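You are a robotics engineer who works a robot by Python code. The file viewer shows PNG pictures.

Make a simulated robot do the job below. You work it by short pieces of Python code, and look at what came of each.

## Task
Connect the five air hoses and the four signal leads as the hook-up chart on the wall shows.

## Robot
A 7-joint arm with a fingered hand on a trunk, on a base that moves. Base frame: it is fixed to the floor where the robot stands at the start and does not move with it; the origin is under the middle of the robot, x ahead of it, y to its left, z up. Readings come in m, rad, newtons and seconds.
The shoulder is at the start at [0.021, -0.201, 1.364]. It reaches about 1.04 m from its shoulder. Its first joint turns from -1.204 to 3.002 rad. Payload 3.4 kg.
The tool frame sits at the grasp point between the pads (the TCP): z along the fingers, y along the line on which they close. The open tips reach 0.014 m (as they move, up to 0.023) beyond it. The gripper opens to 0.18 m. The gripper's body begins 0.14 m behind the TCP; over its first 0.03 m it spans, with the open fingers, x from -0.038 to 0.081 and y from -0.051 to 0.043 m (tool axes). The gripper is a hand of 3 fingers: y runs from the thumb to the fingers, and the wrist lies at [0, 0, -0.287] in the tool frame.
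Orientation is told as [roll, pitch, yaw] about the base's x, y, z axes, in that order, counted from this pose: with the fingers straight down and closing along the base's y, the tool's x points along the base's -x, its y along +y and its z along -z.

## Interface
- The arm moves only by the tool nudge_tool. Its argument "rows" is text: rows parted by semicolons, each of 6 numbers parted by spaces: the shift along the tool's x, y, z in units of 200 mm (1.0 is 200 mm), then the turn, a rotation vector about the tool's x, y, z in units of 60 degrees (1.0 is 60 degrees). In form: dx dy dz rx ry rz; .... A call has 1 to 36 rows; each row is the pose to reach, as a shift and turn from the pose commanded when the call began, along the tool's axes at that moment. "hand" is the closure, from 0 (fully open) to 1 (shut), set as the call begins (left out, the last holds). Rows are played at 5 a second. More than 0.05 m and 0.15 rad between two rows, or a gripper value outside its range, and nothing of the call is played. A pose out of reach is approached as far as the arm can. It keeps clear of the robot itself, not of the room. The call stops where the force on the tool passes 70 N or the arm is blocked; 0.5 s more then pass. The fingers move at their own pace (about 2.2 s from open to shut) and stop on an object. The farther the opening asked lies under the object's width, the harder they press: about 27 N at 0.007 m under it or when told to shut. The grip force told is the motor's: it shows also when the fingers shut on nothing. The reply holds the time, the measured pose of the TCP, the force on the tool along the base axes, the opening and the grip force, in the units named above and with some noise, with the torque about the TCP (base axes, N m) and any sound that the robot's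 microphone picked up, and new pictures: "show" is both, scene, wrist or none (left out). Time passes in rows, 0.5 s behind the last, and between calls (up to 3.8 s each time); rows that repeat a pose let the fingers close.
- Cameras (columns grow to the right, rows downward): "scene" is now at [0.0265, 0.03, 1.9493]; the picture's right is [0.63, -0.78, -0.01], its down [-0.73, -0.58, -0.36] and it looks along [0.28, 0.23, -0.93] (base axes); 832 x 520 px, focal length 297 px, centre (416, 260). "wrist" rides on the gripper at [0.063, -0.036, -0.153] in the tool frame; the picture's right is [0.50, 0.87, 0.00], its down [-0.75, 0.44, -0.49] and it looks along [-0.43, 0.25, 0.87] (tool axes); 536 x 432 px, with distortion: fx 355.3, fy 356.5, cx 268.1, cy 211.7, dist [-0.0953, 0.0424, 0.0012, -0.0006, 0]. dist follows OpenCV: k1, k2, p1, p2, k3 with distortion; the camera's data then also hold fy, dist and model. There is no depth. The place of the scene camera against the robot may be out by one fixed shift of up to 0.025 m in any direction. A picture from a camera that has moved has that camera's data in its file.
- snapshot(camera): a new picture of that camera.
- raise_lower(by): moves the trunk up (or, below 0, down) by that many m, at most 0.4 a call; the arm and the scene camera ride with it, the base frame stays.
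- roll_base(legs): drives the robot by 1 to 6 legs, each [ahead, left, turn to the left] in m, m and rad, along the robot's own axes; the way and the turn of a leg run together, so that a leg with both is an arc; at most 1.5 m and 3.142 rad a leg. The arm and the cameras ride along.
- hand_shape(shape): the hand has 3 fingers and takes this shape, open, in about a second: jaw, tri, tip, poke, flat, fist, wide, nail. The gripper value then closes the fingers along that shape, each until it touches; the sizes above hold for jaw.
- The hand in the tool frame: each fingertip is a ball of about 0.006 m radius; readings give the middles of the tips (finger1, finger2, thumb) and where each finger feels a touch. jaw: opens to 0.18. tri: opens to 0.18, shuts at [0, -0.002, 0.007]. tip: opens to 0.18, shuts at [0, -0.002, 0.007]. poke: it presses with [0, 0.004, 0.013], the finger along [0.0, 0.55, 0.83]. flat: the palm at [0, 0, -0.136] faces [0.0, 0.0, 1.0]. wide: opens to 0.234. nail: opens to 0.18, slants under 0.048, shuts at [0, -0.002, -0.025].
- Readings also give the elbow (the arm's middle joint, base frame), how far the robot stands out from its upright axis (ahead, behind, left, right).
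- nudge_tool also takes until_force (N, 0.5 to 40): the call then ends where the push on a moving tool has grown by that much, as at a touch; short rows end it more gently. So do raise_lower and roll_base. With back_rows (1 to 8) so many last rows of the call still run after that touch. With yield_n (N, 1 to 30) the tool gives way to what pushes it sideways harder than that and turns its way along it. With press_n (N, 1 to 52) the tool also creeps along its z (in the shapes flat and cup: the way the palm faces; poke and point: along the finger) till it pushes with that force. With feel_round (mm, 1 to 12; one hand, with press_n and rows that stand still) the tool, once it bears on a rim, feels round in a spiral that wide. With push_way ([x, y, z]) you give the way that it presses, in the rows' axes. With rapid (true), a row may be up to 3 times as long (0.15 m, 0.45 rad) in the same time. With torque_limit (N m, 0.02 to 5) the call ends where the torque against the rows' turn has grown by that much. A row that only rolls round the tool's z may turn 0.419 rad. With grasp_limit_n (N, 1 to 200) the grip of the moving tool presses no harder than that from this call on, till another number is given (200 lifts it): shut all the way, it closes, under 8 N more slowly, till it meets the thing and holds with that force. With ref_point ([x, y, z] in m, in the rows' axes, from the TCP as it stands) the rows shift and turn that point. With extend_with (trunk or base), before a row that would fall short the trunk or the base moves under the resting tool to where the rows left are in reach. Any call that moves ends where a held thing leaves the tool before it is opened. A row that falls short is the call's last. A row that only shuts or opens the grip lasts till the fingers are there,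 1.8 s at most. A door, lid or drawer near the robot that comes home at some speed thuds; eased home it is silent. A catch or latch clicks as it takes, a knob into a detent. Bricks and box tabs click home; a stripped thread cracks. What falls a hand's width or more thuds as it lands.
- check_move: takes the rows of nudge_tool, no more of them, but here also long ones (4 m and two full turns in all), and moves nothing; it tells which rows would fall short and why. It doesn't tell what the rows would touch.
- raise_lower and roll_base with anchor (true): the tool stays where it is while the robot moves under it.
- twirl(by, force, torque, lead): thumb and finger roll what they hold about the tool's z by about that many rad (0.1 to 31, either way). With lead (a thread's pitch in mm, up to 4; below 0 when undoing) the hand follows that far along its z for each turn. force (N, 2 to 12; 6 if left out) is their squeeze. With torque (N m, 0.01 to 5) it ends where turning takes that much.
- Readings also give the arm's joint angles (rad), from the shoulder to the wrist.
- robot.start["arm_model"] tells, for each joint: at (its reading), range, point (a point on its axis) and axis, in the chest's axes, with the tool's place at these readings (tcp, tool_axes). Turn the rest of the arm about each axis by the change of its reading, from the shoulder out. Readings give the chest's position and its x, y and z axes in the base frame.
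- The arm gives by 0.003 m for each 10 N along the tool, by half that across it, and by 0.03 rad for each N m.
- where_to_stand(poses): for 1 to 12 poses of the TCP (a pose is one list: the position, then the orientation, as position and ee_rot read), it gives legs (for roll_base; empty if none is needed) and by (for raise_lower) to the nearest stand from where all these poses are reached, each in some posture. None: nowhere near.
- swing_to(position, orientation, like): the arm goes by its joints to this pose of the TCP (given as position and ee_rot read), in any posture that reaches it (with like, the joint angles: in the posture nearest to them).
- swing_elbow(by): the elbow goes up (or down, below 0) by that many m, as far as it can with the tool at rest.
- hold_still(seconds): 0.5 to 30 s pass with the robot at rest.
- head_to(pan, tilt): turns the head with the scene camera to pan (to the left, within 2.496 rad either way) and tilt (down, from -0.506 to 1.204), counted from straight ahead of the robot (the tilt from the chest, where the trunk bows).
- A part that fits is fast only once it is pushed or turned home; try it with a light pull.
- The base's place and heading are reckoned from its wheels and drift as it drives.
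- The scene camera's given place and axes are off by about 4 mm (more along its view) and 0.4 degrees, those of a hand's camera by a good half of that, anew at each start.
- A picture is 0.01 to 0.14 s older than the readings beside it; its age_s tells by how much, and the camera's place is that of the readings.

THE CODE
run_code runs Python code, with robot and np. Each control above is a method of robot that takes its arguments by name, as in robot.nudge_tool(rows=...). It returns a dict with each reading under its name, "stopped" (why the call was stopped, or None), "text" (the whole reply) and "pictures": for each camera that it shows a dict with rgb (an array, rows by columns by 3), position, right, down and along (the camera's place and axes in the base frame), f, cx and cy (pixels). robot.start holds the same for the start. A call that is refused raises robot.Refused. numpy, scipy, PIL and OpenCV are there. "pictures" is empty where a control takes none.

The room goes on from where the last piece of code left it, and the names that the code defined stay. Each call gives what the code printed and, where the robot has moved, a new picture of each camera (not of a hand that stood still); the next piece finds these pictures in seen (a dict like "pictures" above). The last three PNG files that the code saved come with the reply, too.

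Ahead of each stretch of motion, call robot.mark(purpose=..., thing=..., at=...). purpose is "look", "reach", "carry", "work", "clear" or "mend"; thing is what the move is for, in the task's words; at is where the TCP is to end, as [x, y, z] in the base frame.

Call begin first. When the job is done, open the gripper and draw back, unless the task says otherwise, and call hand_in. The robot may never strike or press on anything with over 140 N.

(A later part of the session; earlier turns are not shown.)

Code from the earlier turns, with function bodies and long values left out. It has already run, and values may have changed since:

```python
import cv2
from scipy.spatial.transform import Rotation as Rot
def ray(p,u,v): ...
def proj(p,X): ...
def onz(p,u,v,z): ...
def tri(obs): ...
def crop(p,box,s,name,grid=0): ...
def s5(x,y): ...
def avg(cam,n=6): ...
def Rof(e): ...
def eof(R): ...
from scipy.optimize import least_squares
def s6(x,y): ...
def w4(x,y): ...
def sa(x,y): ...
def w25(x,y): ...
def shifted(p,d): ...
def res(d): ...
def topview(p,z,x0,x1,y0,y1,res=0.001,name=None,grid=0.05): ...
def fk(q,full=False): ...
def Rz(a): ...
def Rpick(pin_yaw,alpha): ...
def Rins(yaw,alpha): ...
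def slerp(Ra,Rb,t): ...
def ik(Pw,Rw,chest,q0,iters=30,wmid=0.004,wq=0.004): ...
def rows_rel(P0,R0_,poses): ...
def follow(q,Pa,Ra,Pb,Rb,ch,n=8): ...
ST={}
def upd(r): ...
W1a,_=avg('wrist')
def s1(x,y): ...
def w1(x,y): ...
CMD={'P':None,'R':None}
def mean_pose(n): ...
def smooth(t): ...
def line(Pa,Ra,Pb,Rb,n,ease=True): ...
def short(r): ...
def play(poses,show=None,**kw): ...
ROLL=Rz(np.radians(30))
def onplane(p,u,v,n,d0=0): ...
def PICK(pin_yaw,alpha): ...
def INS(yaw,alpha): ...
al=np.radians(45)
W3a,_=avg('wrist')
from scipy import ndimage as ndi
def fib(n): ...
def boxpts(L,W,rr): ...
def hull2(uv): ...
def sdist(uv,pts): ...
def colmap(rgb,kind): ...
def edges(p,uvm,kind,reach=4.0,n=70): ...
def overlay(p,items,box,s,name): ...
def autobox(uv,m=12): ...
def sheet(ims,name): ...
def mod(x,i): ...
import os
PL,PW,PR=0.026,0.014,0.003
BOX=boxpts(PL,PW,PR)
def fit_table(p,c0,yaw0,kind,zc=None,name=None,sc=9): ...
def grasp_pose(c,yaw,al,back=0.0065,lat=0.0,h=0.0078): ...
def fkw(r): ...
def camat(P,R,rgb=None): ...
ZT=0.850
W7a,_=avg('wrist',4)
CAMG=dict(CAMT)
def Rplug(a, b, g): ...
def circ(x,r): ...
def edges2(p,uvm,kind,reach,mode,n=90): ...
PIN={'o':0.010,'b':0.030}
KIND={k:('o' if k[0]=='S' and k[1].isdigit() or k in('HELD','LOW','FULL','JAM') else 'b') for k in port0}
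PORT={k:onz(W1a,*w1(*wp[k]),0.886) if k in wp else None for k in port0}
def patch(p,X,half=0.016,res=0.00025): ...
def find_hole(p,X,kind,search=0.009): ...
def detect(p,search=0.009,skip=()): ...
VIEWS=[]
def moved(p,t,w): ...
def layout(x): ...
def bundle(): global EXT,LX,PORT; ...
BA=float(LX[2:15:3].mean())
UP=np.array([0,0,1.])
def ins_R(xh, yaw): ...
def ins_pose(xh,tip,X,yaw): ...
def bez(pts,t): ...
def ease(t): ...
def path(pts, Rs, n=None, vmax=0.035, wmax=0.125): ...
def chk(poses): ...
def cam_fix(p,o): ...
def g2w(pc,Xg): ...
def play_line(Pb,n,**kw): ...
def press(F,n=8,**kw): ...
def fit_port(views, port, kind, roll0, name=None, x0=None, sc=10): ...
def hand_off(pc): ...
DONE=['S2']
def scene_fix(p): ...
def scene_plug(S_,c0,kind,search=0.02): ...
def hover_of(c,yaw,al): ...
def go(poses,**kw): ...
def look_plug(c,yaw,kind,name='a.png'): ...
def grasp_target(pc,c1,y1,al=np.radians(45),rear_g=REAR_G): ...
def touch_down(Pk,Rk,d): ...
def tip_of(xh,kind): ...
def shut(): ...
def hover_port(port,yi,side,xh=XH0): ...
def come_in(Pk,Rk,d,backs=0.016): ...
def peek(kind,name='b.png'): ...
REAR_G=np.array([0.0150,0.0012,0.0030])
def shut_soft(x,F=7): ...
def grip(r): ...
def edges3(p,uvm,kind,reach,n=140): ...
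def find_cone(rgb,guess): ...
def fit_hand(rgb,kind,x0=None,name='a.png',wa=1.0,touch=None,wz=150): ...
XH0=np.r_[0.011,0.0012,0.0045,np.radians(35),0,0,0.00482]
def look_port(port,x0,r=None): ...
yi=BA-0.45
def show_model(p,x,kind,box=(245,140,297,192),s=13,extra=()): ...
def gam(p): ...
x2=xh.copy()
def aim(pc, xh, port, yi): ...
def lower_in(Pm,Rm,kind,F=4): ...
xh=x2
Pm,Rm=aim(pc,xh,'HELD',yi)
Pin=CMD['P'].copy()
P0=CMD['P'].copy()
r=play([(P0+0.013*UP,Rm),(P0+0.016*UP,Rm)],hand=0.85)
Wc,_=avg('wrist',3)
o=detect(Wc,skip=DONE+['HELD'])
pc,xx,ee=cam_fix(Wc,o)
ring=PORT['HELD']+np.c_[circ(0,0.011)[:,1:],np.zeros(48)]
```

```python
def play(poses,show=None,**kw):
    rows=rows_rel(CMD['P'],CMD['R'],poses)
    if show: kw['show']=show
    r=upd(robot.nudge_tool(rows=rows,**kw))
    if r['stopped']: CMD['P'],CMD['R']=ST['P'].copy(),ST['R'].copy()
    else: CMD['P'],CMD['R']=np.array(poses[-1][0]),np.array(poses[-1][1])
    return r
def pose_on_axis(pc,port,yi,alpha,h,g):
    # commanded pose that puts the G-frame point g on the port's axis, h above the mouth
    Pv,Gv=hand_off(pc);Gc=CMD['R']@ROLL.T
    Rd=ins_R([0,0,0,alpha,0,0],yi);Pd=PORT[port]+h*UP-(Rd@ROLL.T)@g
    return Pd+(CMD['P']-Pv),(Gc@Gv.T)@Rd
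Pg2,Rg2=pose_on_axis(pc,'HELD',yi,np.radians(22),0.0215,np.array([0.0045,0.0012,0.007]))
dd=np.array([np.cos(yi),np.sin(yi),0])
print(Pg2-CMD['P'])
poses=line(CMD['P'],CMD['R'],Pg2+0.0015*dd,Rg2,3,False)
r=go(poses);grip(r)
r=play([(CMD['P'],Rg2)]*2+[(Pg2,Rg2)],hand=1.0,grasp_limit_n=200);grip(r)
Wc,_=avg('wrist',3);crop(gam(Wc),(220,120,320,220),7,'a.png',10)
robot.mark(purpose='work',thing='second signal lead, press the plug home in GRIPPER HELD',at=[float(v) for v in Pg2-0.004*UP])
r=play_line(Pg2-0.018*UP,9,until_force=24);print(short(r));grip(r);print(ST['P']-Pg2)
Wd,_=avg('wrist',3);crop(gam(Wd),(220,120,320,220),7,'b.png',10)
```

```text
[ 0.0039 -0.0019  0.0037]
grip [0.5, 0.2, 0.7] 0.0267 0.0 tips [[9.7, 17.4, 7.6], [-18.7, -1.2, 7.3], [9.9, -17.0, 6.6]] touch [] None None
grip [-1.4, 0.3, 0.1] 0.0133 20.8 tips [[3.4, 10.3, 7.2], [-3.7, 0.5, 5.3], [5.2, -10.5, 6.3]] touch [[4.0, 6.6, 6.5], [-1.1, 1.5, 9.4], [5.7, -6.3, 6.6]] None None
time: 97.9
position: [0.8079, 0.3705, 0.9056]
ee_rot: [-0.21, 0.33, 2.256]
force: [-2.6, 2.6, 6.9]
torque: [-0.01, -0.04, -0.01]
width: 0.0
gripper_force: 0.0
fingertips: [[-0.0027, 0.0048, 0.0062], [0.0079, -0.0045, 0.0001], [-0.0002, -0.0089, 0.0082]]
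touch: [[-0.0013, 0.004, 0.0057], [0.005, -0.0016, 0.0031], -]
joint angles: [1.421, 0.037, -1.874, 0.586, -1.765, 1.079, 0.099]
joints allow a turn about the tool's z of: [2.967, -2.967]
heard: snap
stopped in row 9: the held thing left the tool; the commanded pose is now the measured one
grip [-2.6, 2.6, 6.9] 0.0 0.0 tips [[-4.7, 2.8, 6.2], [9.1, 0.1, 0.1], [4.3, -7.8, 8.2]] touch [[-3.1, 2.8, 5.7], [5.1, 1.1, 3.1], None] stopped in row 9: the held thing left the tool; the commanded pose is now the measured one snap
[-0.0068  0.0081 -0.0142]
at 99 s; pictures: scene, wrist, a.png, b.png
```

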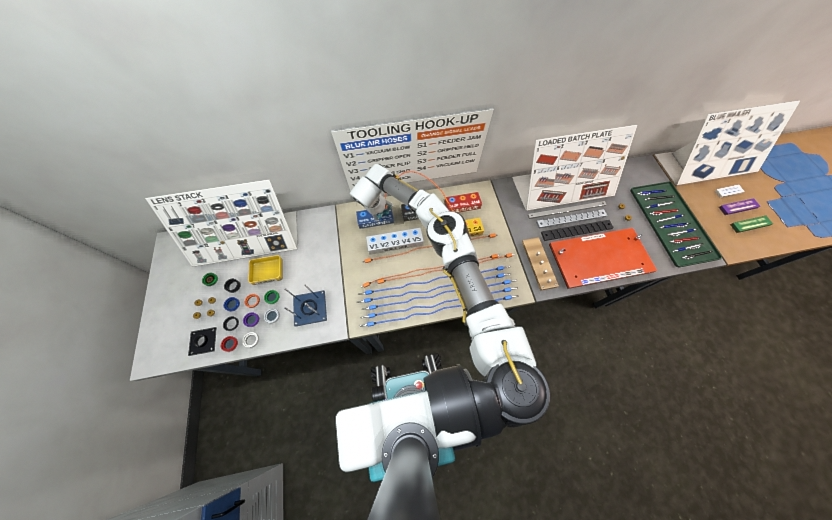

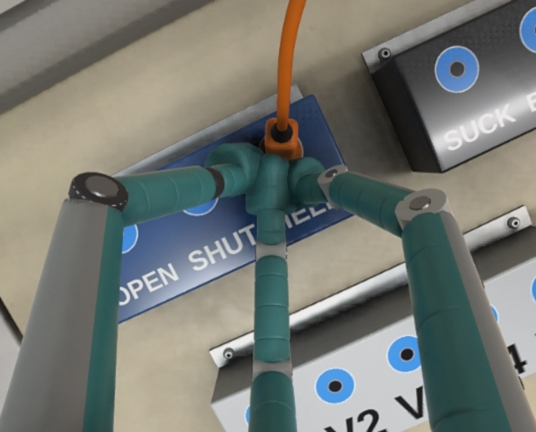

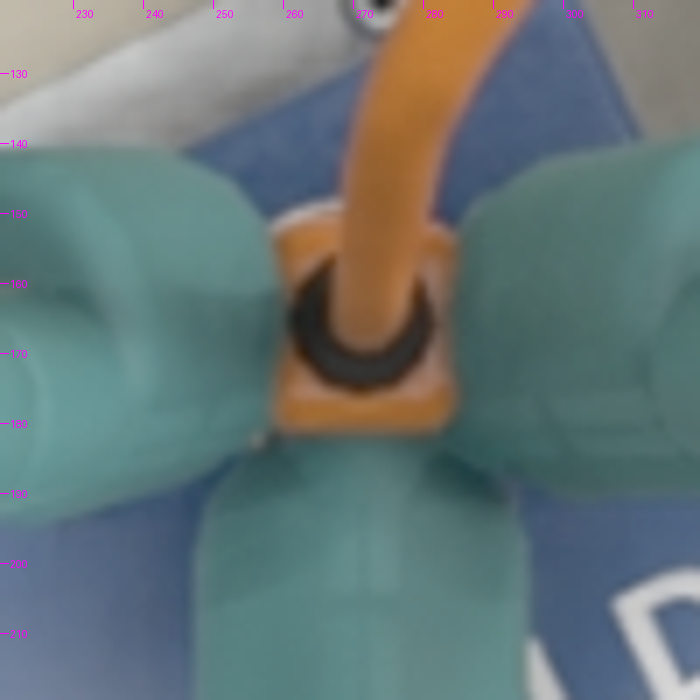

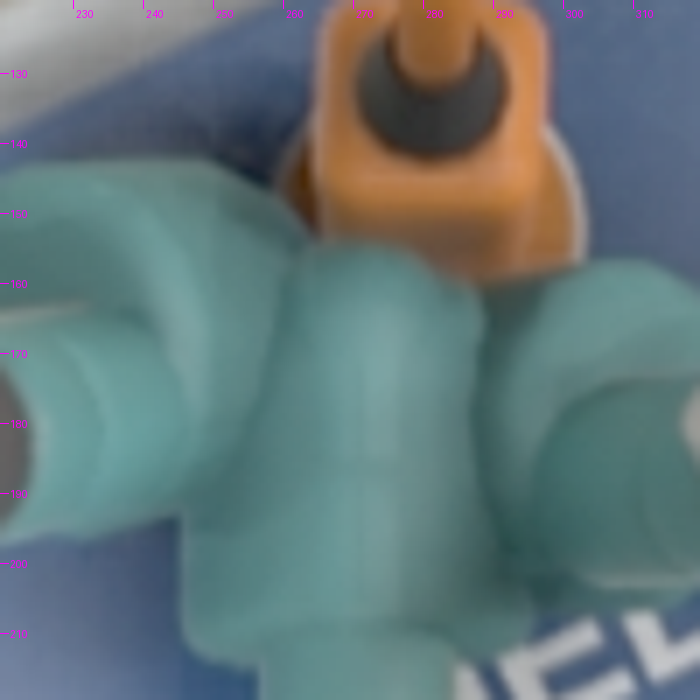

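```python
DONE.append('HELD')
CMD['R']=Rg2
P0=CMD['P'].copy()
Pb=P0-0.12*dd+0.13*UP
robot.mark(purpose='clear',thing='plug in GRIPPER HELD',at=[float(v) for v in Pb])
r=play([(P0-0.004*dd+0.006*UP,Rg2),(P0-0.012*dd+0.018*UP,Rg2)])
r=play(path([CMD['P'],P0-0.03*dd+0.07*UP,Pb],[Rg2,Rg2],n=7),hand=0.85);print(short(r))
Wc,_=avg('wrist',3);Sc,_=avg('scene',4)
crop(Sc,(330,140,550,340),6,'a.png',10);crop(Wc,(150,0,450,200),4,'b.png',10)
```

```text
time: 103.3
position: [0.6953, 0.4087, 1.0332]
ee_rot: [-0.204, 0.33, 2.257]
force: [0.8, 0.9, 0.6]
torque: [-0.04, 0.01, 0.03]
width: 0.0256
gripper_force: 0.1
fingertips: [[0.0173, 0.0097, 0.0076], [-0.0169, 0.0096, 0.0081], [-0.0003, -0.0199, 0.0066]]
joint angles: [1.688, 0.171, -1.868, 1.216, -1.766, 1.323, 0.506]
joints allow a turn about the tool's z of: [2.443, -3.491]
at 103 s; pictures: scene, wrist, a.png, b.png
```

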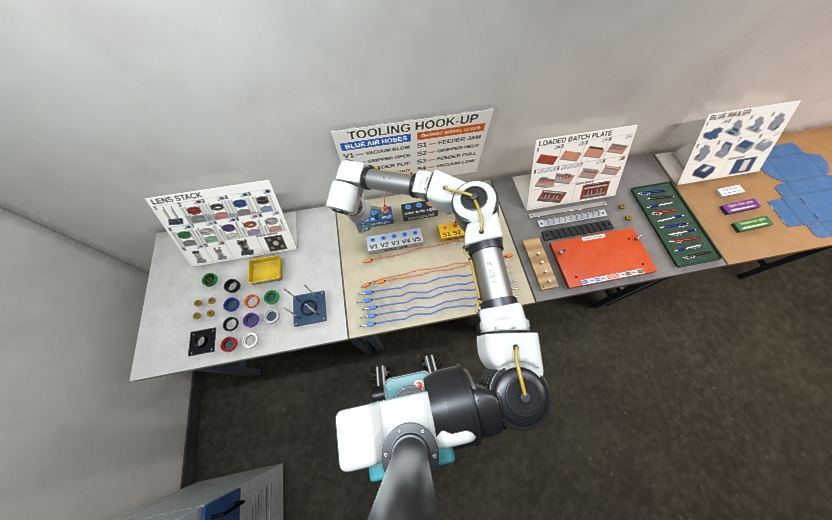

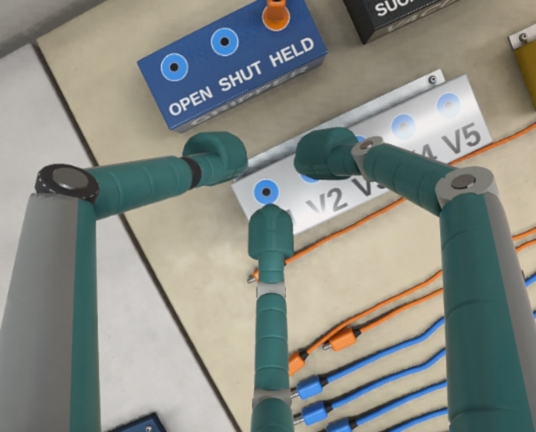

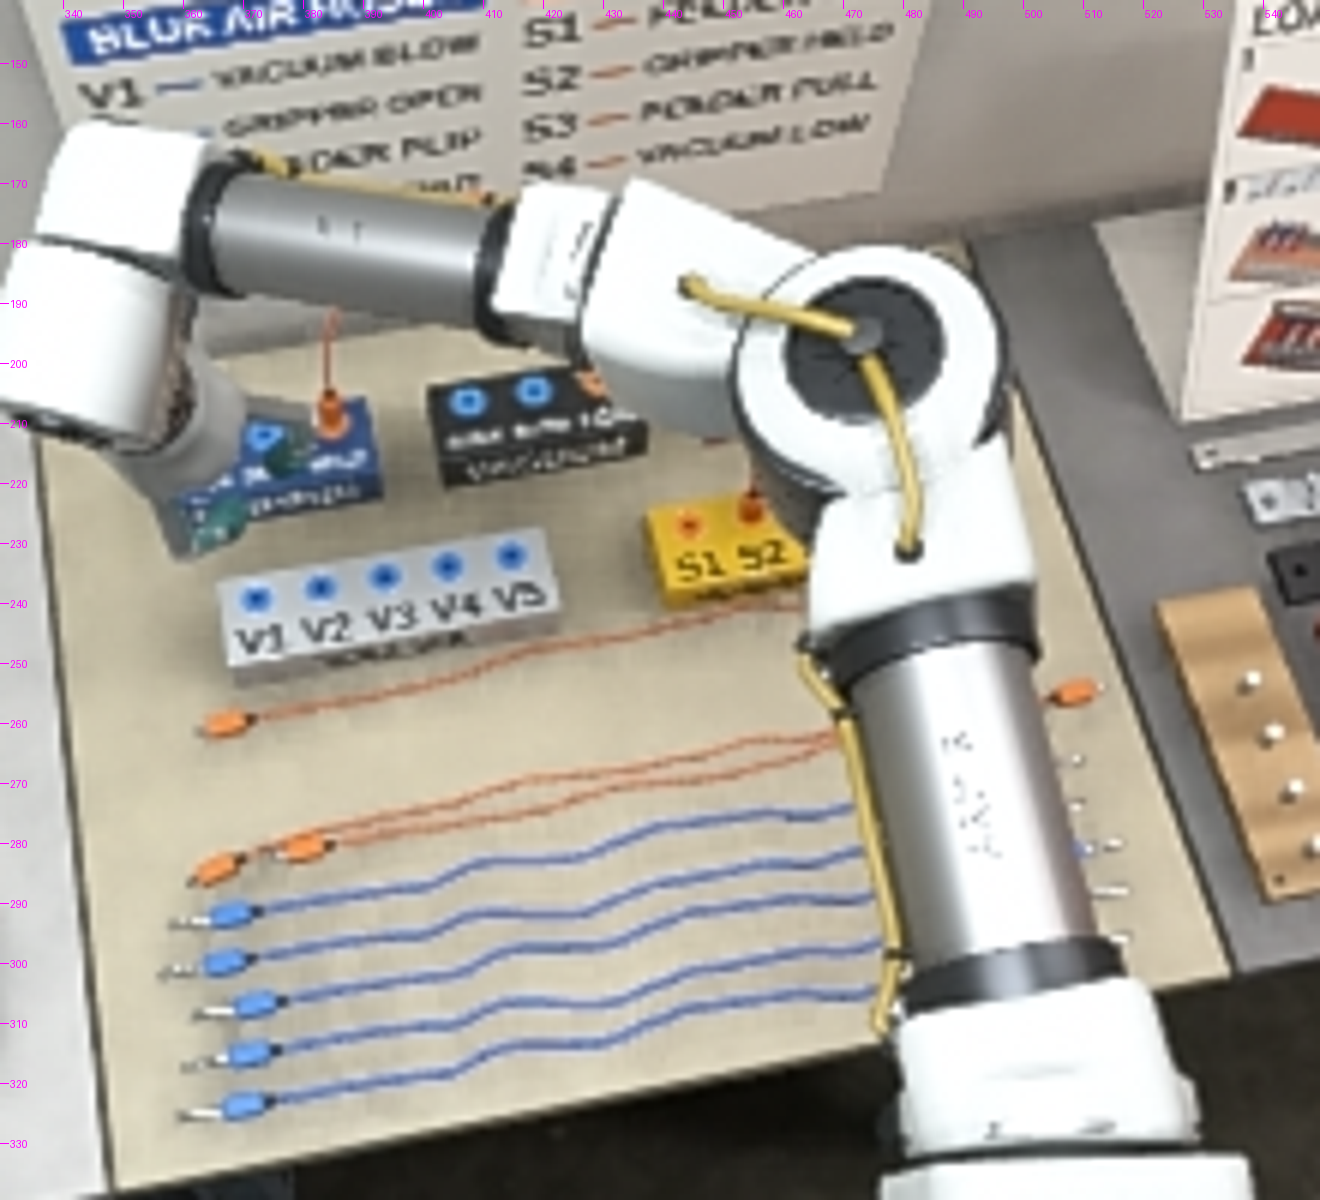

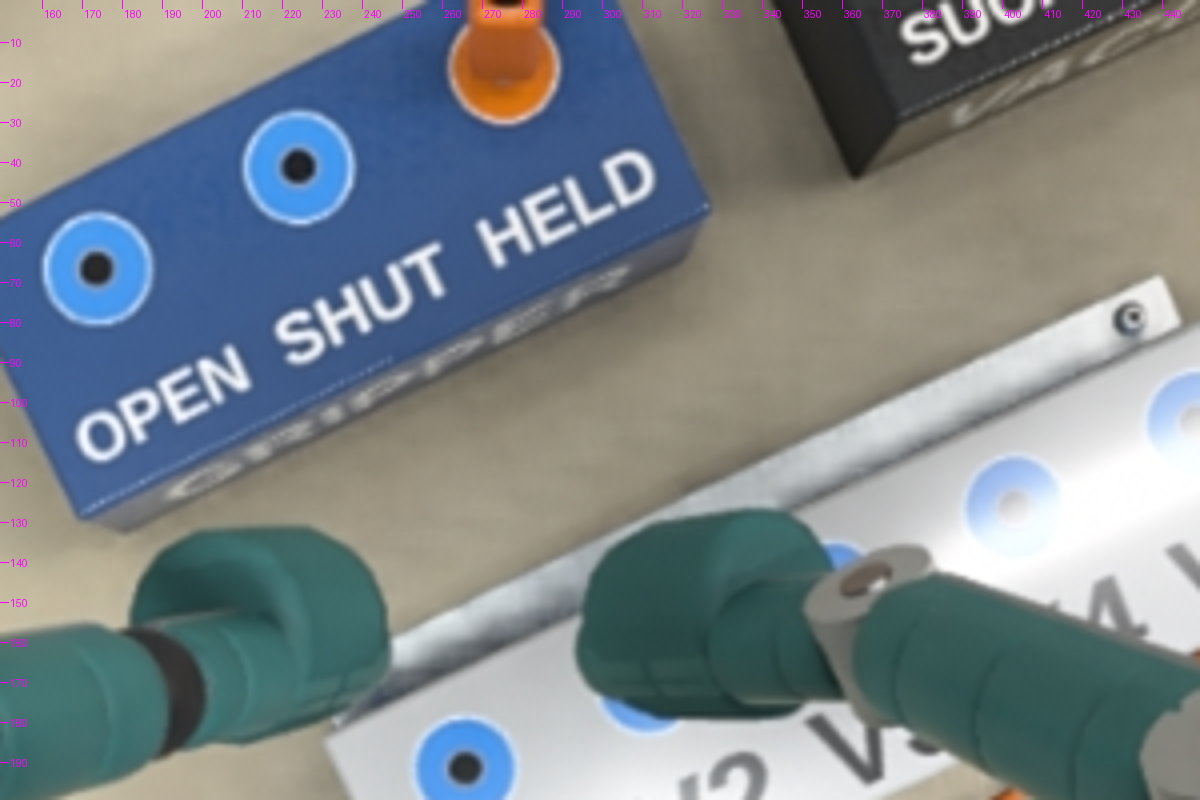

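```python
oc=detect(Wc,skip=DONE);VIEWS.append((Wc,oc));pcc,xx,ee=cam_fix(Wc,oc);print(list(oc),xx,ee)
od=detect(Wd,skip=DONE);pcd,xx,ee=cam_fix(Wd,od);print(list(od),xx,ee)
def stand_model(port,gap,lean,ly,roll,shift=0.0):
    dl=np.array([np.cos(ly),np.sin(ly),0]);ax=-(UP*np.cos(lean)+dl*np.sin(lean));y=np.array([-np.sin(roll),np.cos(roll),0]);y-=ax*(ax@y);y/=np.linalg.norm(y)
    Rm_=np.stack([ax,y,np.cross(ax,y)],1);face=PORT[port]+gap*UP+dl*(shift+gap*np.tan(lean));rear=face-ax*PL
    return rear+(BOX+[PL/2,0,0])@Rm_.T,rear+circ(0,0.00482)@Rm_.T
ims=[]
for p,box in ((pcc,(250,-10,300,40)),(pcd,(255,115,305,165))):
    it=[]
    for gap,col in ((0.0,(0,255,0)),(0.004,(0,255,255))):
        b,c_=stand_model('HELD',gap,np.radians(6),yi,yi,0.001);it+=[('hull',proj(p,b),col),('hull',proj(p,c_),col)]
    it+=[('hull',proj(p,PORT['HELD']+np.c_[circ(0,0.0035)[:,1:],np.zeros(48)]),(255,255,255))]
    ims.append(overlay(gam(p),it,box,13,'a.png'))
sheet(ims,'a.png')
```

```text
['V1', 'OPEN', 'SHUT'] [-0.0003  0.0005  0.0003  0.0008  0.0005 -0.0009] 0.06821821213262069
['V2', 'V3', 'SUCK'] [-0.0003  0.0008 -0.0005  0.0009 -0.0002 -0.0012] 0.0536734206977485
at 103 s; pictures: a.png
```

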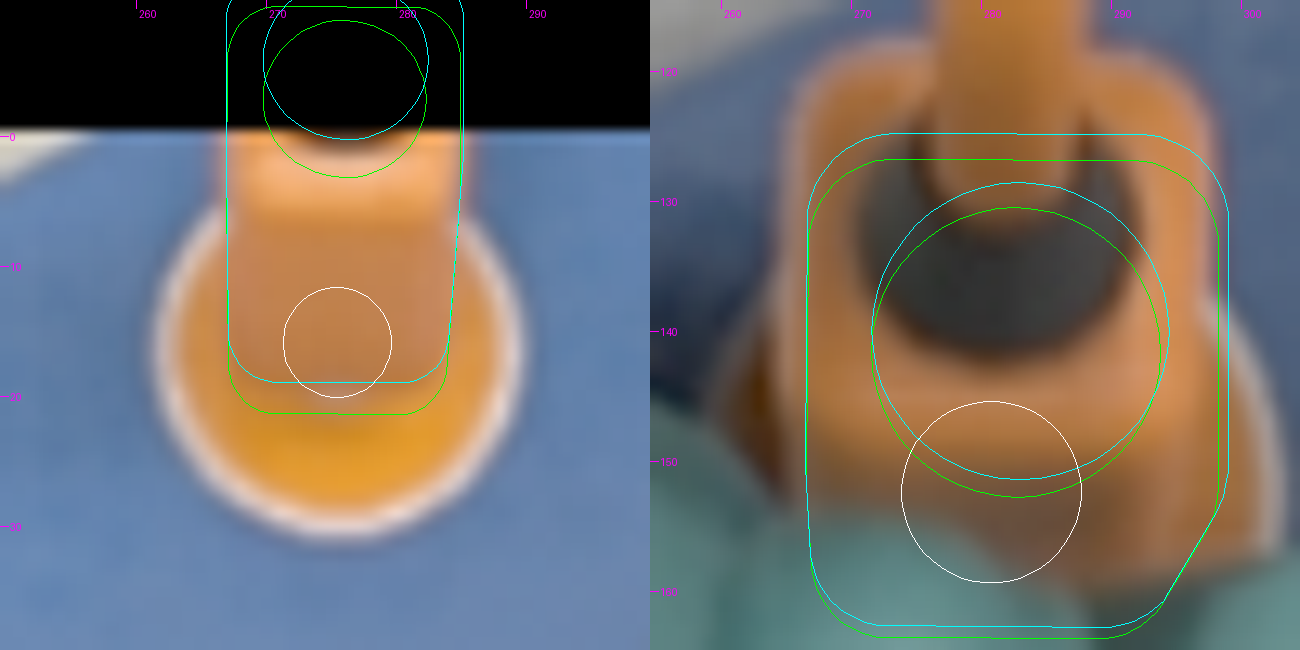

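```python
topview(pcc,0.855,0.40,0.66,0.22,0.54,0.0003,'a.png',0.02)
p7=cam_fix(W7a,{})[0]
topview(p7,0.857,0.48,0.72,-0.2,0.02,0.0003,'b.png',0.02)
print('o4L',fit_table(pcc,onz(pcc,343,340,0.857),1.7,'o'))
print('b1L',fit_table(pcc,onz(pcc,309,386,0.857),1.7,'b'))
print('o3R',fit_table(p7,onz(p7,202,100,0.857),-1.45,'o'))
print('o4R',fit_table(cam_fix(W3a,{})[0],np.array([0.586,-0.138]),-1.3,'o'),fit_table(cam_fix(W1a,VIEWS[0][1])[0],np.array([0.586,-0.138]),-1.3,'o'))
```

```text
o4L (array([0.5108, 0.3923, 0.857 ]), np.float64(1.6920824414938462), 0.14242665505986452, 43)
b1L (array([0.4693, 0.4414, 0.857 ]), np.float64(1.7021833429087447), 0.21291070223927022, 62)
o3R (array([ 0.5875, -0.0772,  0.857 ]), np.float64(-1.454316564830502), 0.16814570767945014, 32)
o4R (array([ 0.5856, -0.1385,  0.857 ]), np.float64(-1.4439182100795163), 0.14450058463253157, 62) (array([ 0.5867, -0.137 ,  0.857 ]), np.float64(-1.4263004293936716), 0.07489937807208946, 68)
at 103 s; pictures: a.png, b.png
```

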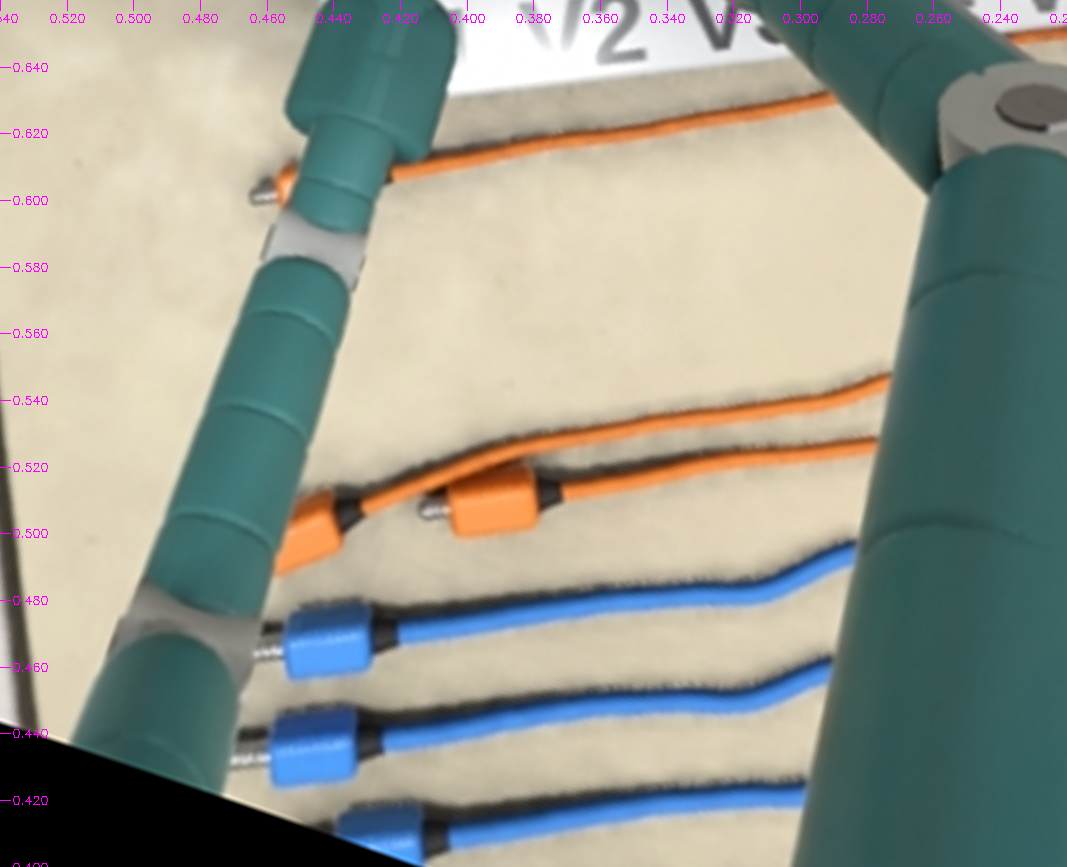

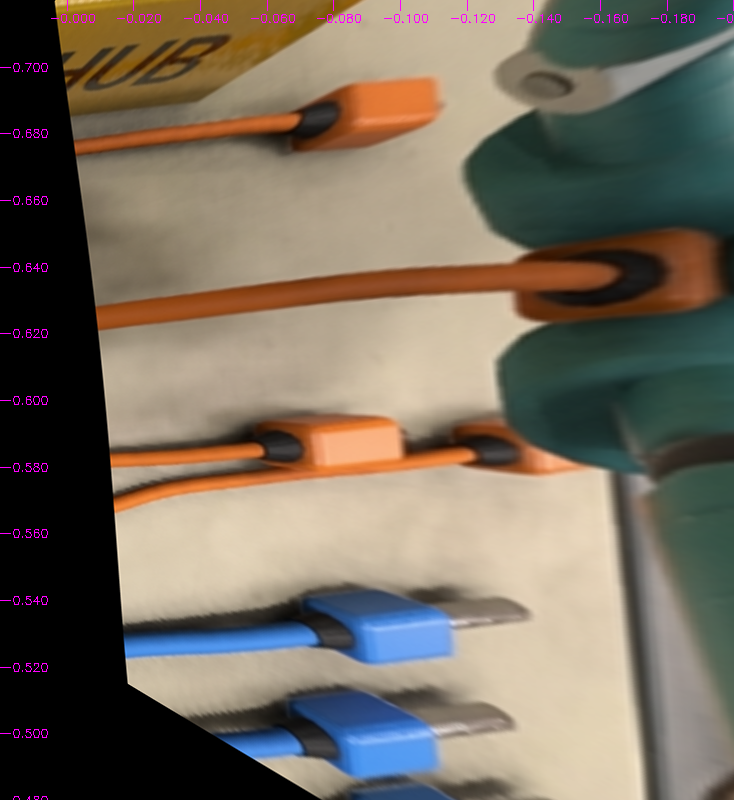

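```python
c=np.array([0.5875,-0.0772,0.857]);yaw=-1.454
Pa,Rk,Pk=hover_of(c,yaw,al)
P0=CMD['P'];R0c=CMD['R']
poses=path([P0,np.array([0.58,0.33,1.07]),Pa+0.13*UP+[0,0.06,0],Pa],[R0c,Rk],vmax=0.045,wmax=0.14)
print(len(poses))
robot.mark(purpose='reach',thing='right plug of the third signal lead',at=[float(v) for v in Pk])
r=go(poses);print(short(r))
pc,c1,y1=look_plug(c,yaw,'o')
Sc,_=avg('scene',4);crop(Sc,(330,140,550,340),6,'b.png',10)
```

```text
22
time: 108.2
position: [0.58, -0.0519, 0.9006]
ee_rot: [0.46, -0.656, -2.133]
force: [0.5, -0.7, 0.0]
torque: [0.0, -0.01, 0.0]
width: 0.0256
gripper_force: 0.1
fingertips: [[0.0173, 0.0097, 0.0076], [-0.0169, 0.0096, 0.0081], [-0.0003, -0.0199, 0.0066]]
joint angles: [1.592, 0.698, -2.234, 1.545, -2.032, 1.559, -1.607]
joints allow a turn about the tool's z of: [4.887, -1.396]
plug [ 0.5843 -0.0638  0.857 ] -1.421 res 0.27 27 ports []
at 108 s; pictures: scene, wrist, a.png, b.png
```

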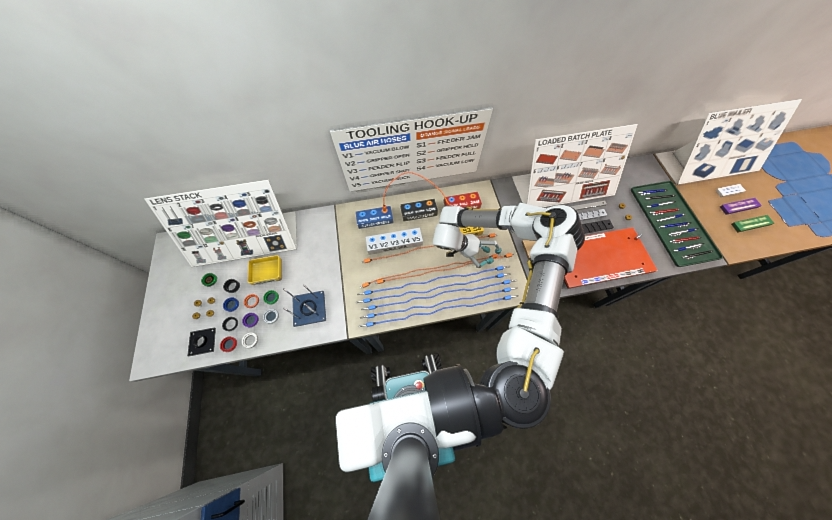

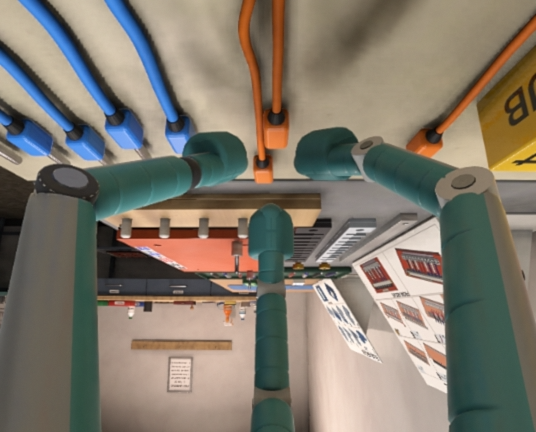

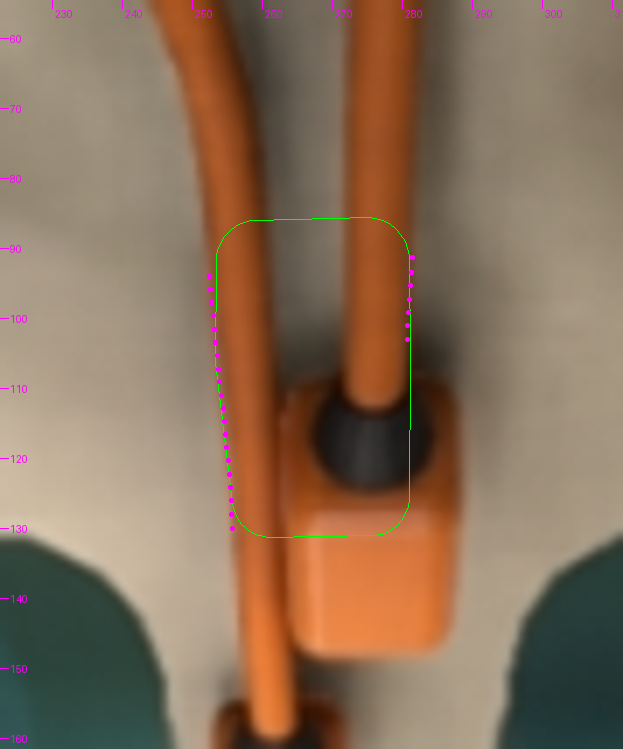

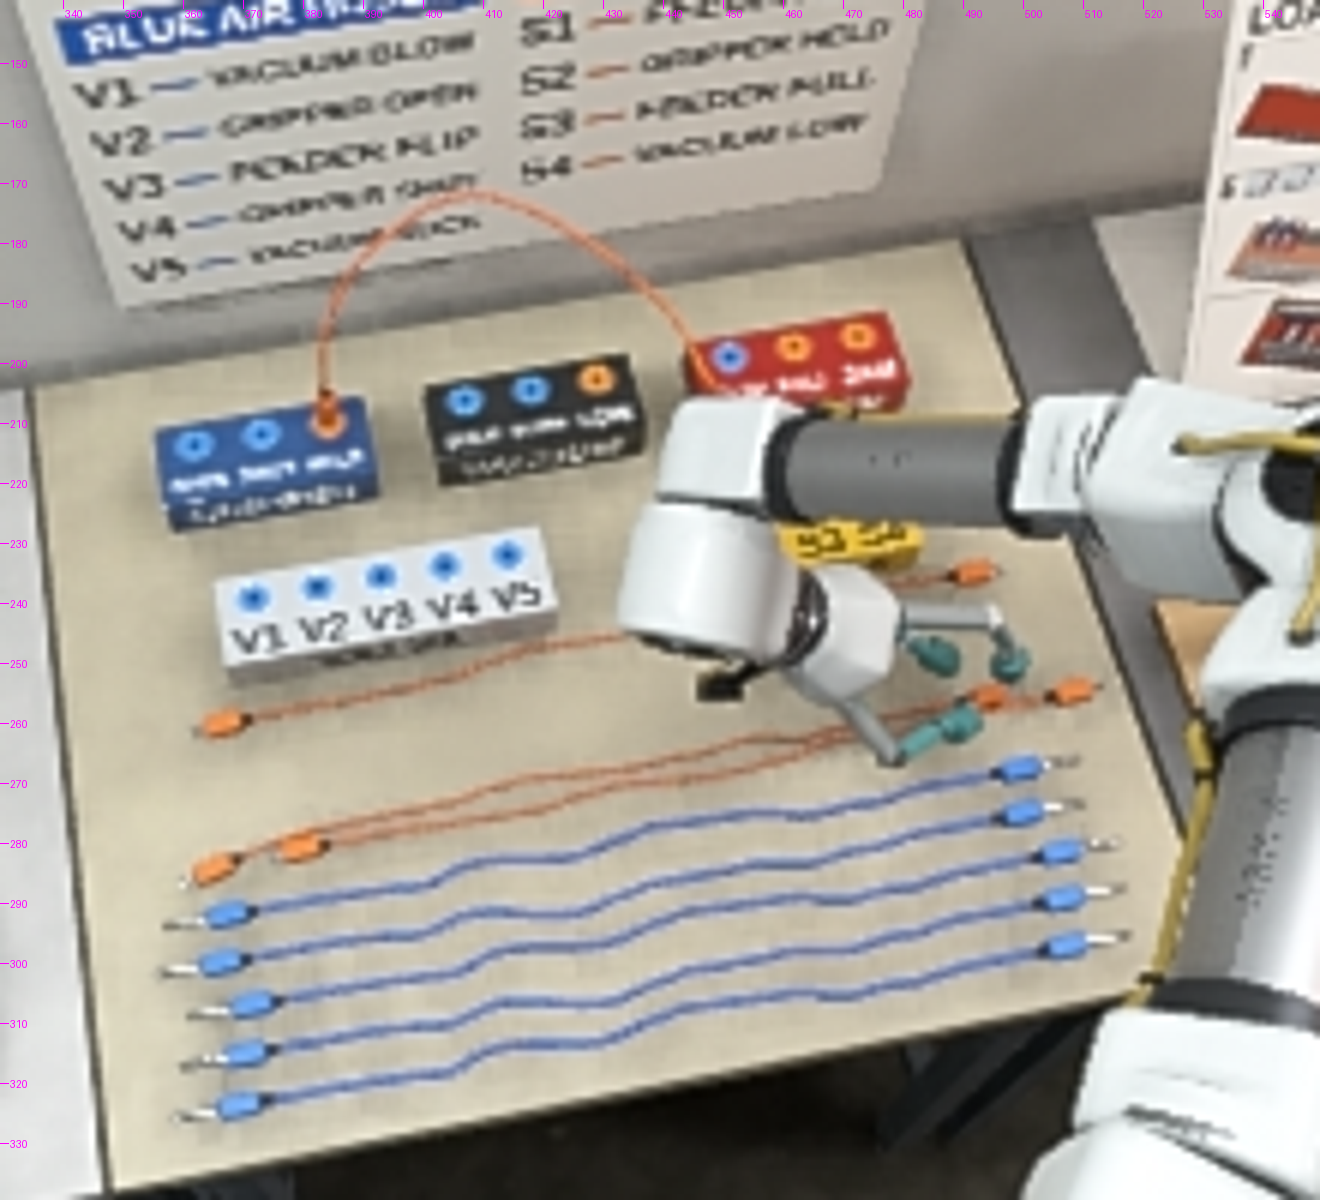

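```python
print(CMD['P']-ST['P'],np.degrees(Rot.from_matrix(CMD['R']@ST['R'].T).as_rotvec()))
def sync(k=0.35):
    e=ST['P']-CMD['P'];CMD['P']=CMD['P']+e*(k if np.linalg.norm(e)<0.003 else 0.9)
    CMD['R']=slerp(CMD['R'],ST['R'],0.4)
sync()
CONE=np.r_[circ(0,0.00482),circ(-0.008,0.003)]-[PL/2,0,0]
def fit_table2(p,c0,yaw0,kind,name=None,sc=7,search=22,sz=0.0008):
    zc=ZT+PW/2;d=np.array([np.cos(yaw0),np.sin(yaw0),0])
    g=proj(p,np.r_[c0[:2],zc]-d*(PL/2+0.001))[0]
    rad=0.00482*p['f']/((np.r_[c0[:2],zc]-d*PL/2-p['position'])@p['along'])
    a=ndi.gaussian_filter(p['rgb'].astype(float),(0.7,0.7,0));sat=(a.max(2)-a.min(2))/(a.max(2)+10)
    m=((a.max(2)<85)&(sat<0.3)).astype(float);col=(colmap(a,kind)>(0.15 if kind=='o' else 0.09)).astype(float)
    yy,xx=np.mgrid[-16:17,-16:17];rr=np.hypot(xx,yy)
    sc_=cv2.filter2D(m,-1,(rr<rad)*1.0)+0.7*cv2.filter2D(col-m,-1,((rr>rad+1)&(rr<rad*1.4+0.5))*1.0)
    Y,X=np.mgrid[:m.shape[0],:m.shape[1]];sc_[np.hypot(X-g[0],Y-g[1])>search]=-1e9
    i,j=np.unravel_index(np.argmax(sc_),sc_.shape)
    x=np.r_[(onz(p,j,i,zc)+d*PL/2)[:2],zc,yaw0]
    mb=lambda x:proj(p,x[:3]+BOX@Rz(x[3]).T);mc=lambda x:proj(p,x[:3]+CONE@Rz(x[3]).T)
    for reach in (4,3,2,1.5):
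        E=edges(p,mb(x),kind,reach);C=edges2(p,mc(x),kind,reach,'cone',50)
        x=least_squares(lambda x:np.r_[sdist(mb(x),E),sdist(mc(x),C),(x[2]-zc)/sz*1.0,(x[3]-yaw0)*2],x,loss='cauchy',f_scale=0.6,x_scale=[1e-3,1e-3,1e-3,.02]).x
    if name: overlay(p,[('hull',mb(x),(0,255,0)),('hull',mc(x),(0,255,255)),('pts',E,(255,0,255)),('pts',C,(255,255,0))],autobox(mb(x),25),sc,name)
    return x[:3],x[3],float(np.median(np.abs(sdist(mb(x),E)))),len(E)
def look_plug(c,yaw,kind,name='a.png',search=22):
    Wa,_=avg('wrist',4)
    o=detect(Wa,skip=DONE);pc,xx,e=cam_fix(Wa,o)
    pn=camat(CMD['P'],CMD['R']);Cm=np.stack([pn['right'],pn['down'],pn['along']],1);pn=moved(pn,Cm@EXT[:3],Cm@EXT[3:])
    if len(o)<2: pc['position']=0.5*(pc['position']+pn['position'])
    c1,y1,e,n=fit_table2(pc,c,yaw,kind,search=search)
    c1,y1,e,n=fit_table2(pc,c1,y1,kind,name=name,search=4)
    print('plug',c1,round(y1,3),'res',round(e,2),n,'ports',list(o))
    return pc,c1,y1
pc,c1,y1=look_plug(c,yaw,'o')
```

```text
[ 0.0062 -0.0075  0.0038] [-0.2366 -0.0459 -0.2   ]
plug [ 0.588  -0.0781  0.8569] -1.441 res 0.11 38 ports []
at 108 s; pictures: a.png
```

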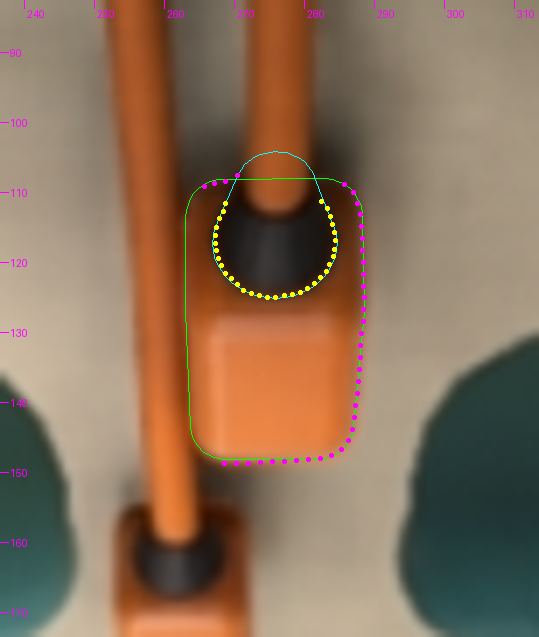

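```python
Pk,Rk,d=grasp_target(pc,c1,y1,rear_g=REAR_G);lat=(Rk@ROLL.T)[:,1];print(Pk,lat)
Pn=Pk+0.0068*UP
robot.mark(purpose='reach',thing='right plug of the third signal lead, eased clear of the next cord',at=[float(v) for v in Pk+0.027*lat])
poses=path([CMD['P'],Pn+0.012*UP,Pn+0.001*UP],[CMD['R'],Rk],n=4)+[(Pn+s*lat,Rk) for s in (0.004,0.011,0.019,0.026,0.030,0.0265)]
r=play(poses,until_force=4);grip(r);sync()
pc,c1,y1=look_plug(c1+0.025*lat,y1,'o')
```

```text
[ 0.5862 -0.0715  0.8702] [0.9916 0.1295 0.    ]
grip [0.3, -0.2, -0.5] 0.0256 0.1 tips [[10.1, 17.1, 7.6], [-19.4, -0.1, 8.1], [9.7, -17.4, 6.6]] touch [] None None
plug [ 0.6129 -0.0736  0.8559] -1.278 res 0.12 52 ports []
at 111 s; pictures: scene, wrist, a.png
```

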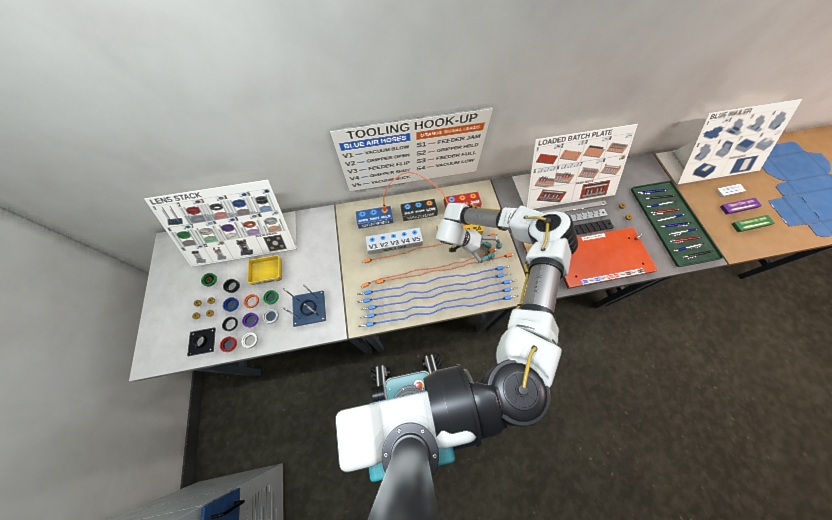

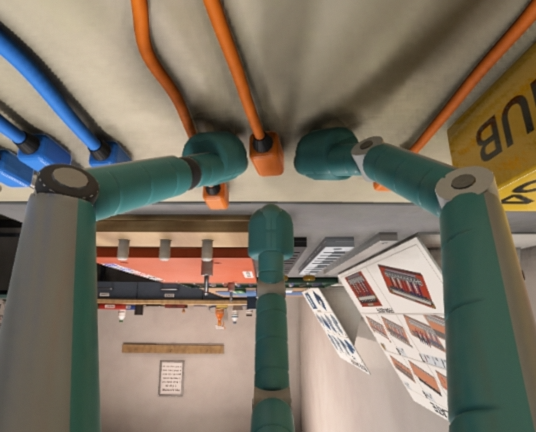

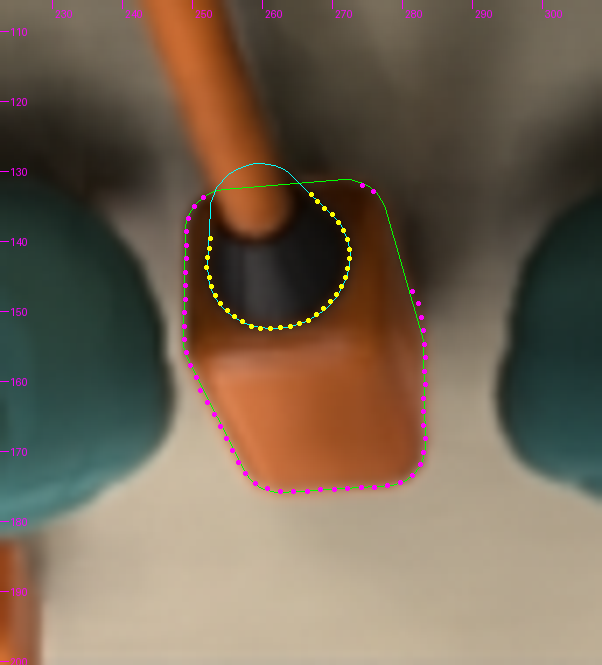

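```python
def settle_down(Pk,Rk):
    poses=line(CMD['P'],CMD['R'],Pk+0.002*UP,Rk,3,False)+[(Pk-h*UP,Rk) for h in (0.0005,0.003,0.0055)]
    r=play(poses,until_force=3);off=ST['P']-Pk
    if r['stopped']: CMD['P'],CMD['R']=np.r_[Pk[:2],ST['P'][2]],Rk
    print('stop',r['stopped'] and r['stopped'][:18],'of',len(poses),'off',off,r.get('touch'));return r,off
def lift_look(kind,d,name='a.png'):
    P0=CMD['P'].copy();R_=CMD['R']
    r=play([(P0+h*UP-0.15*h*d,R_) for h in (0.004,0.011,0.020,0.030)]);grip(r)
    if r['stopped']: raise RuntimeError(r['stopped'])
    Wb,_=avg('wrist',3);t=r.get('touch');t=ROLL@t[1] if t and t[1] is not None else None
    xh,tp,*e_=fit_hand(Wb['rgb'],kind,XH0,name,touch=t);print('held',xh[:3],np.degrees(xh[3:6]).round(1),tp,e_);return xh,Wb
Pk,Rk,d=grasp_target(pc,c1,y1,rear_g=REAR_G);print(Pk-CMD['P'])
r,off=settle_down(Pk,Rk)
x=peek('o')
if r['stopped'] and abs(off[2])<0.003 and abs(x[1]-0.0012)<0.003:
    r=shut_soft(x)
    robot.mark(purpose='carry',thing='third signal lead, plug to S4',at=[float(v) for v in PORT['S4']+0.025*UP])
    xh,Wb=lift_look('o',d)
```

```text
[-0.0025  0.0003 -0.0054]
stop stopped in row 6:  of 6 off [-0.0029 -0.0008  0.0009] [None, None, [0.0047, -0.0205, 0.0139]]
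before shut: rear [0.0153 0.0022 0.0028] [44.9 -0.6  0.3] 0.12 118 34
grip [-0.4, 0.0, 4.2] 0.0131 6.8 tips [[5.1, 11.3, 7.1], [-8.0, -0.2, 7.6], [6.1, -10.2, 5.9]] touch [[5.5, 6.7, 7.3], [-7.2, 0.6, 12.7], [6.3, -7.2, 7.1]] None None
grip [0.3, 0.8, -0.2] 0.0116 4.5 tips [[5.4, 10.8, 7.1], [-4.5, -0.3, 5.2], [6.3, -11.4, 6.7]] touch [[5.6, 7.1, 7.3], [0.1, 0.4, 9.6], [6.7, -6.5, 7.0]] None None
held [0.0129 0.001  0.0023] [33.5 -0.1 -1.7] [-0.007   0.0009  0.0324] [np.float64(0.15712079864809425), 39, 37]
at 117 s; pictures: scene, wrist, b.png, a.png
```

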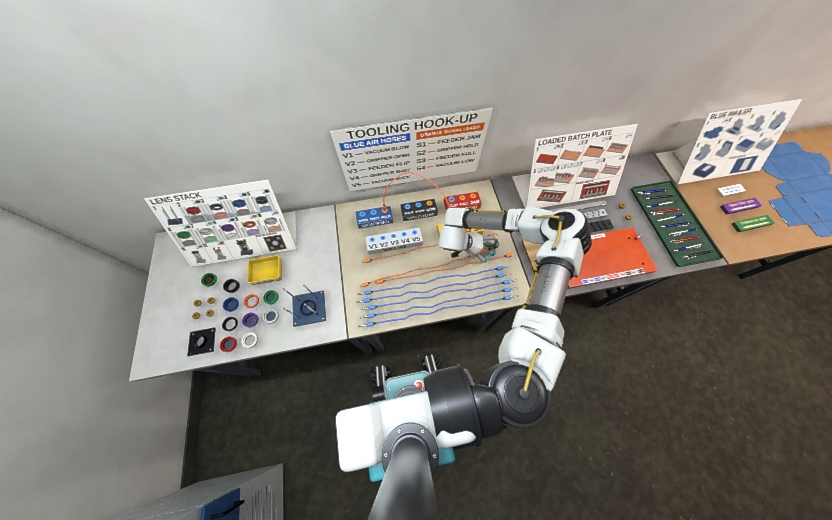

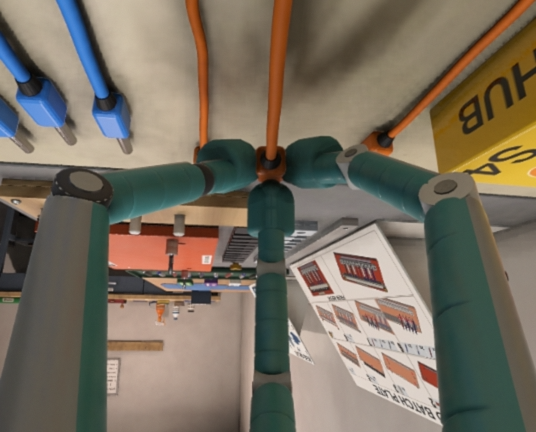

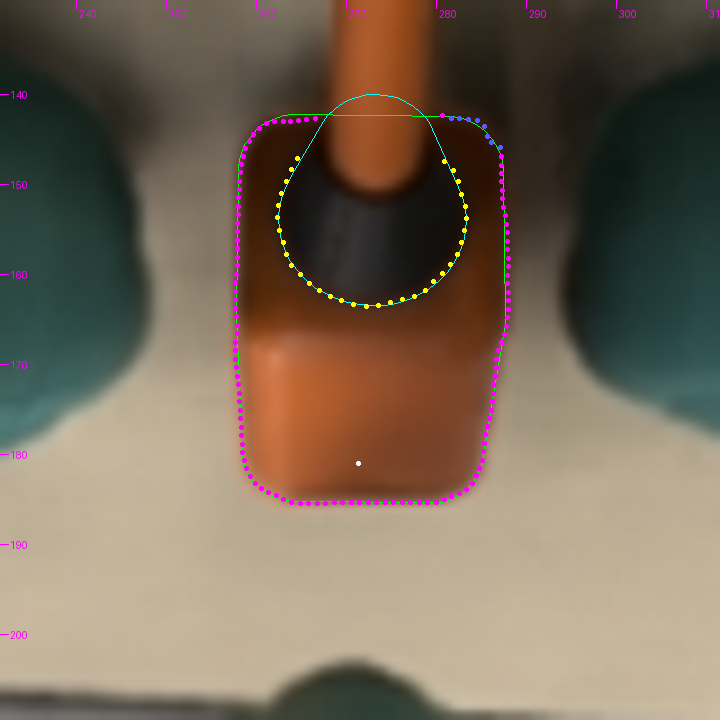

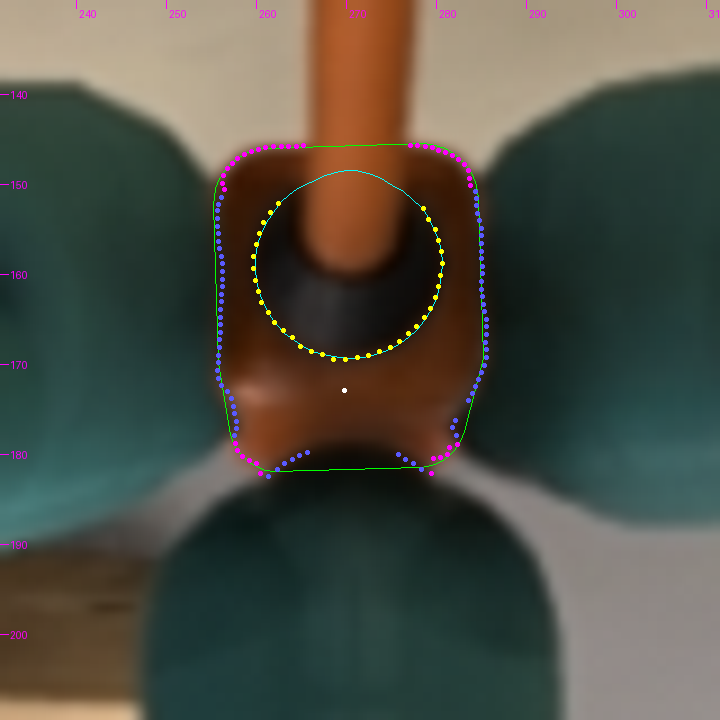

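```python
def cable_angle(rgb,x,kind):
    # the cord's root inside the black collar tells the plug's angle; compare model and picture along the collar's axis
    return None
def look_port(port,x0):
    kind=KIND[port];Wa,_=avg('wrist',4)
    t=ST['r'].get('touch');t=ROLL@t[1] if t and t[1] is not None else None
    x0=x0.copy();x0[5]=0
    xh,tp,e,n1_,n2_=fit_hand(Wa['rgb'],kind,x0,touch=t,wz=500,wa=9,name=None)
    o=detect(Wa,skip=DONE);pc,xx,ee=cam_fix(Wa,o)
    tw=g2w(pc,tp);ax=tw-g2w(pc,xh[:3]);ax/=np.linalg.norm(ax)
    print('in hand',xh[:3],np.degrees(xh[3:6]).round(1),'res',round(e,2),n1_,n2_,'| ports',list(o),xx,round(ee,2),'\n tip-port',tw-PORT[port],'axis',ax)
    ring=PORT[port]+np.c_[circ(0,0.0034)[:,1:],np.zeros(48)]
    show_model(gam(Wa),xh,kind,box=(236,122,306,196),s=11,extra=[('hull',proj(pc,ring),(255,255,255)),('pts',proj(CAMG,tp),(255,0,0))]).save('a.png');os.remove('t.png')
    return Wa,o,pc,xh,tp,tw,ax
def hover_port(port,yi,side,xh,back=0.026,lat=0.008):
    kind=KIND[port];dd=np.array([np.cos(yi),np.sin(yi),0]);lf=np.array([-dd[1],dd[0],0])
    tp=tip_of(xh,kind)
    Ph,Rh=ins_pose(xh,tp,PORT[port]+0.016*UP-(back+(0.004 if kind=='b' else 0))*dd+side*lat*lf,yi)
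    return Ph,Rh,ins_pose(xh,tp,PORT[port]-PIN[kind]*UP,yi)[0]
yi=BA+1.1
Ph,Rh,Pend=hover_port('S4',yi,1,xh)
P0=CMD['P'];R0c=CMD['R']
poses=path([P0,P0+0.07*UP+[0.03,0.05,0],Ph+0.09*UP+[0.03,0.02,0],Ph],[R0c,Rh],vmax=0.025,wmax=0.11)
print(len(poses))
r=go(poses);grip(r);sync()
Wa,o,pc,xh2,tp,tw,ax=look_port('S4',xh)
```

```text
18
grip [-0.5, -0.3, 0.1] 0.0116 4.9 tips [[5.4, 10.8, 7.1], [-4.5, -0.3, 5.2], [6.3, -11.4, 6.7]] touch [[5.6, 6.0, 7.3], [-1.0, -0.5, 10.6], [7.5, -7.4, 7.1]] None None
in hand [0.0143 0.0007 0.0036] [40.6  1.  -1.5] res 0.1 23 33 | ports ['S3', 'S4', 'FULL', 'JAM'] [-0.0004  0.0002 -0.     -0.0008  0.0007  0.0009] 1.3 
 tip-port [-0.0193 -0.0244  0.0143] axis [-0.0261 -0.127  -0.9916]
at 124 s; pictures: scene, wrist, a.png
```

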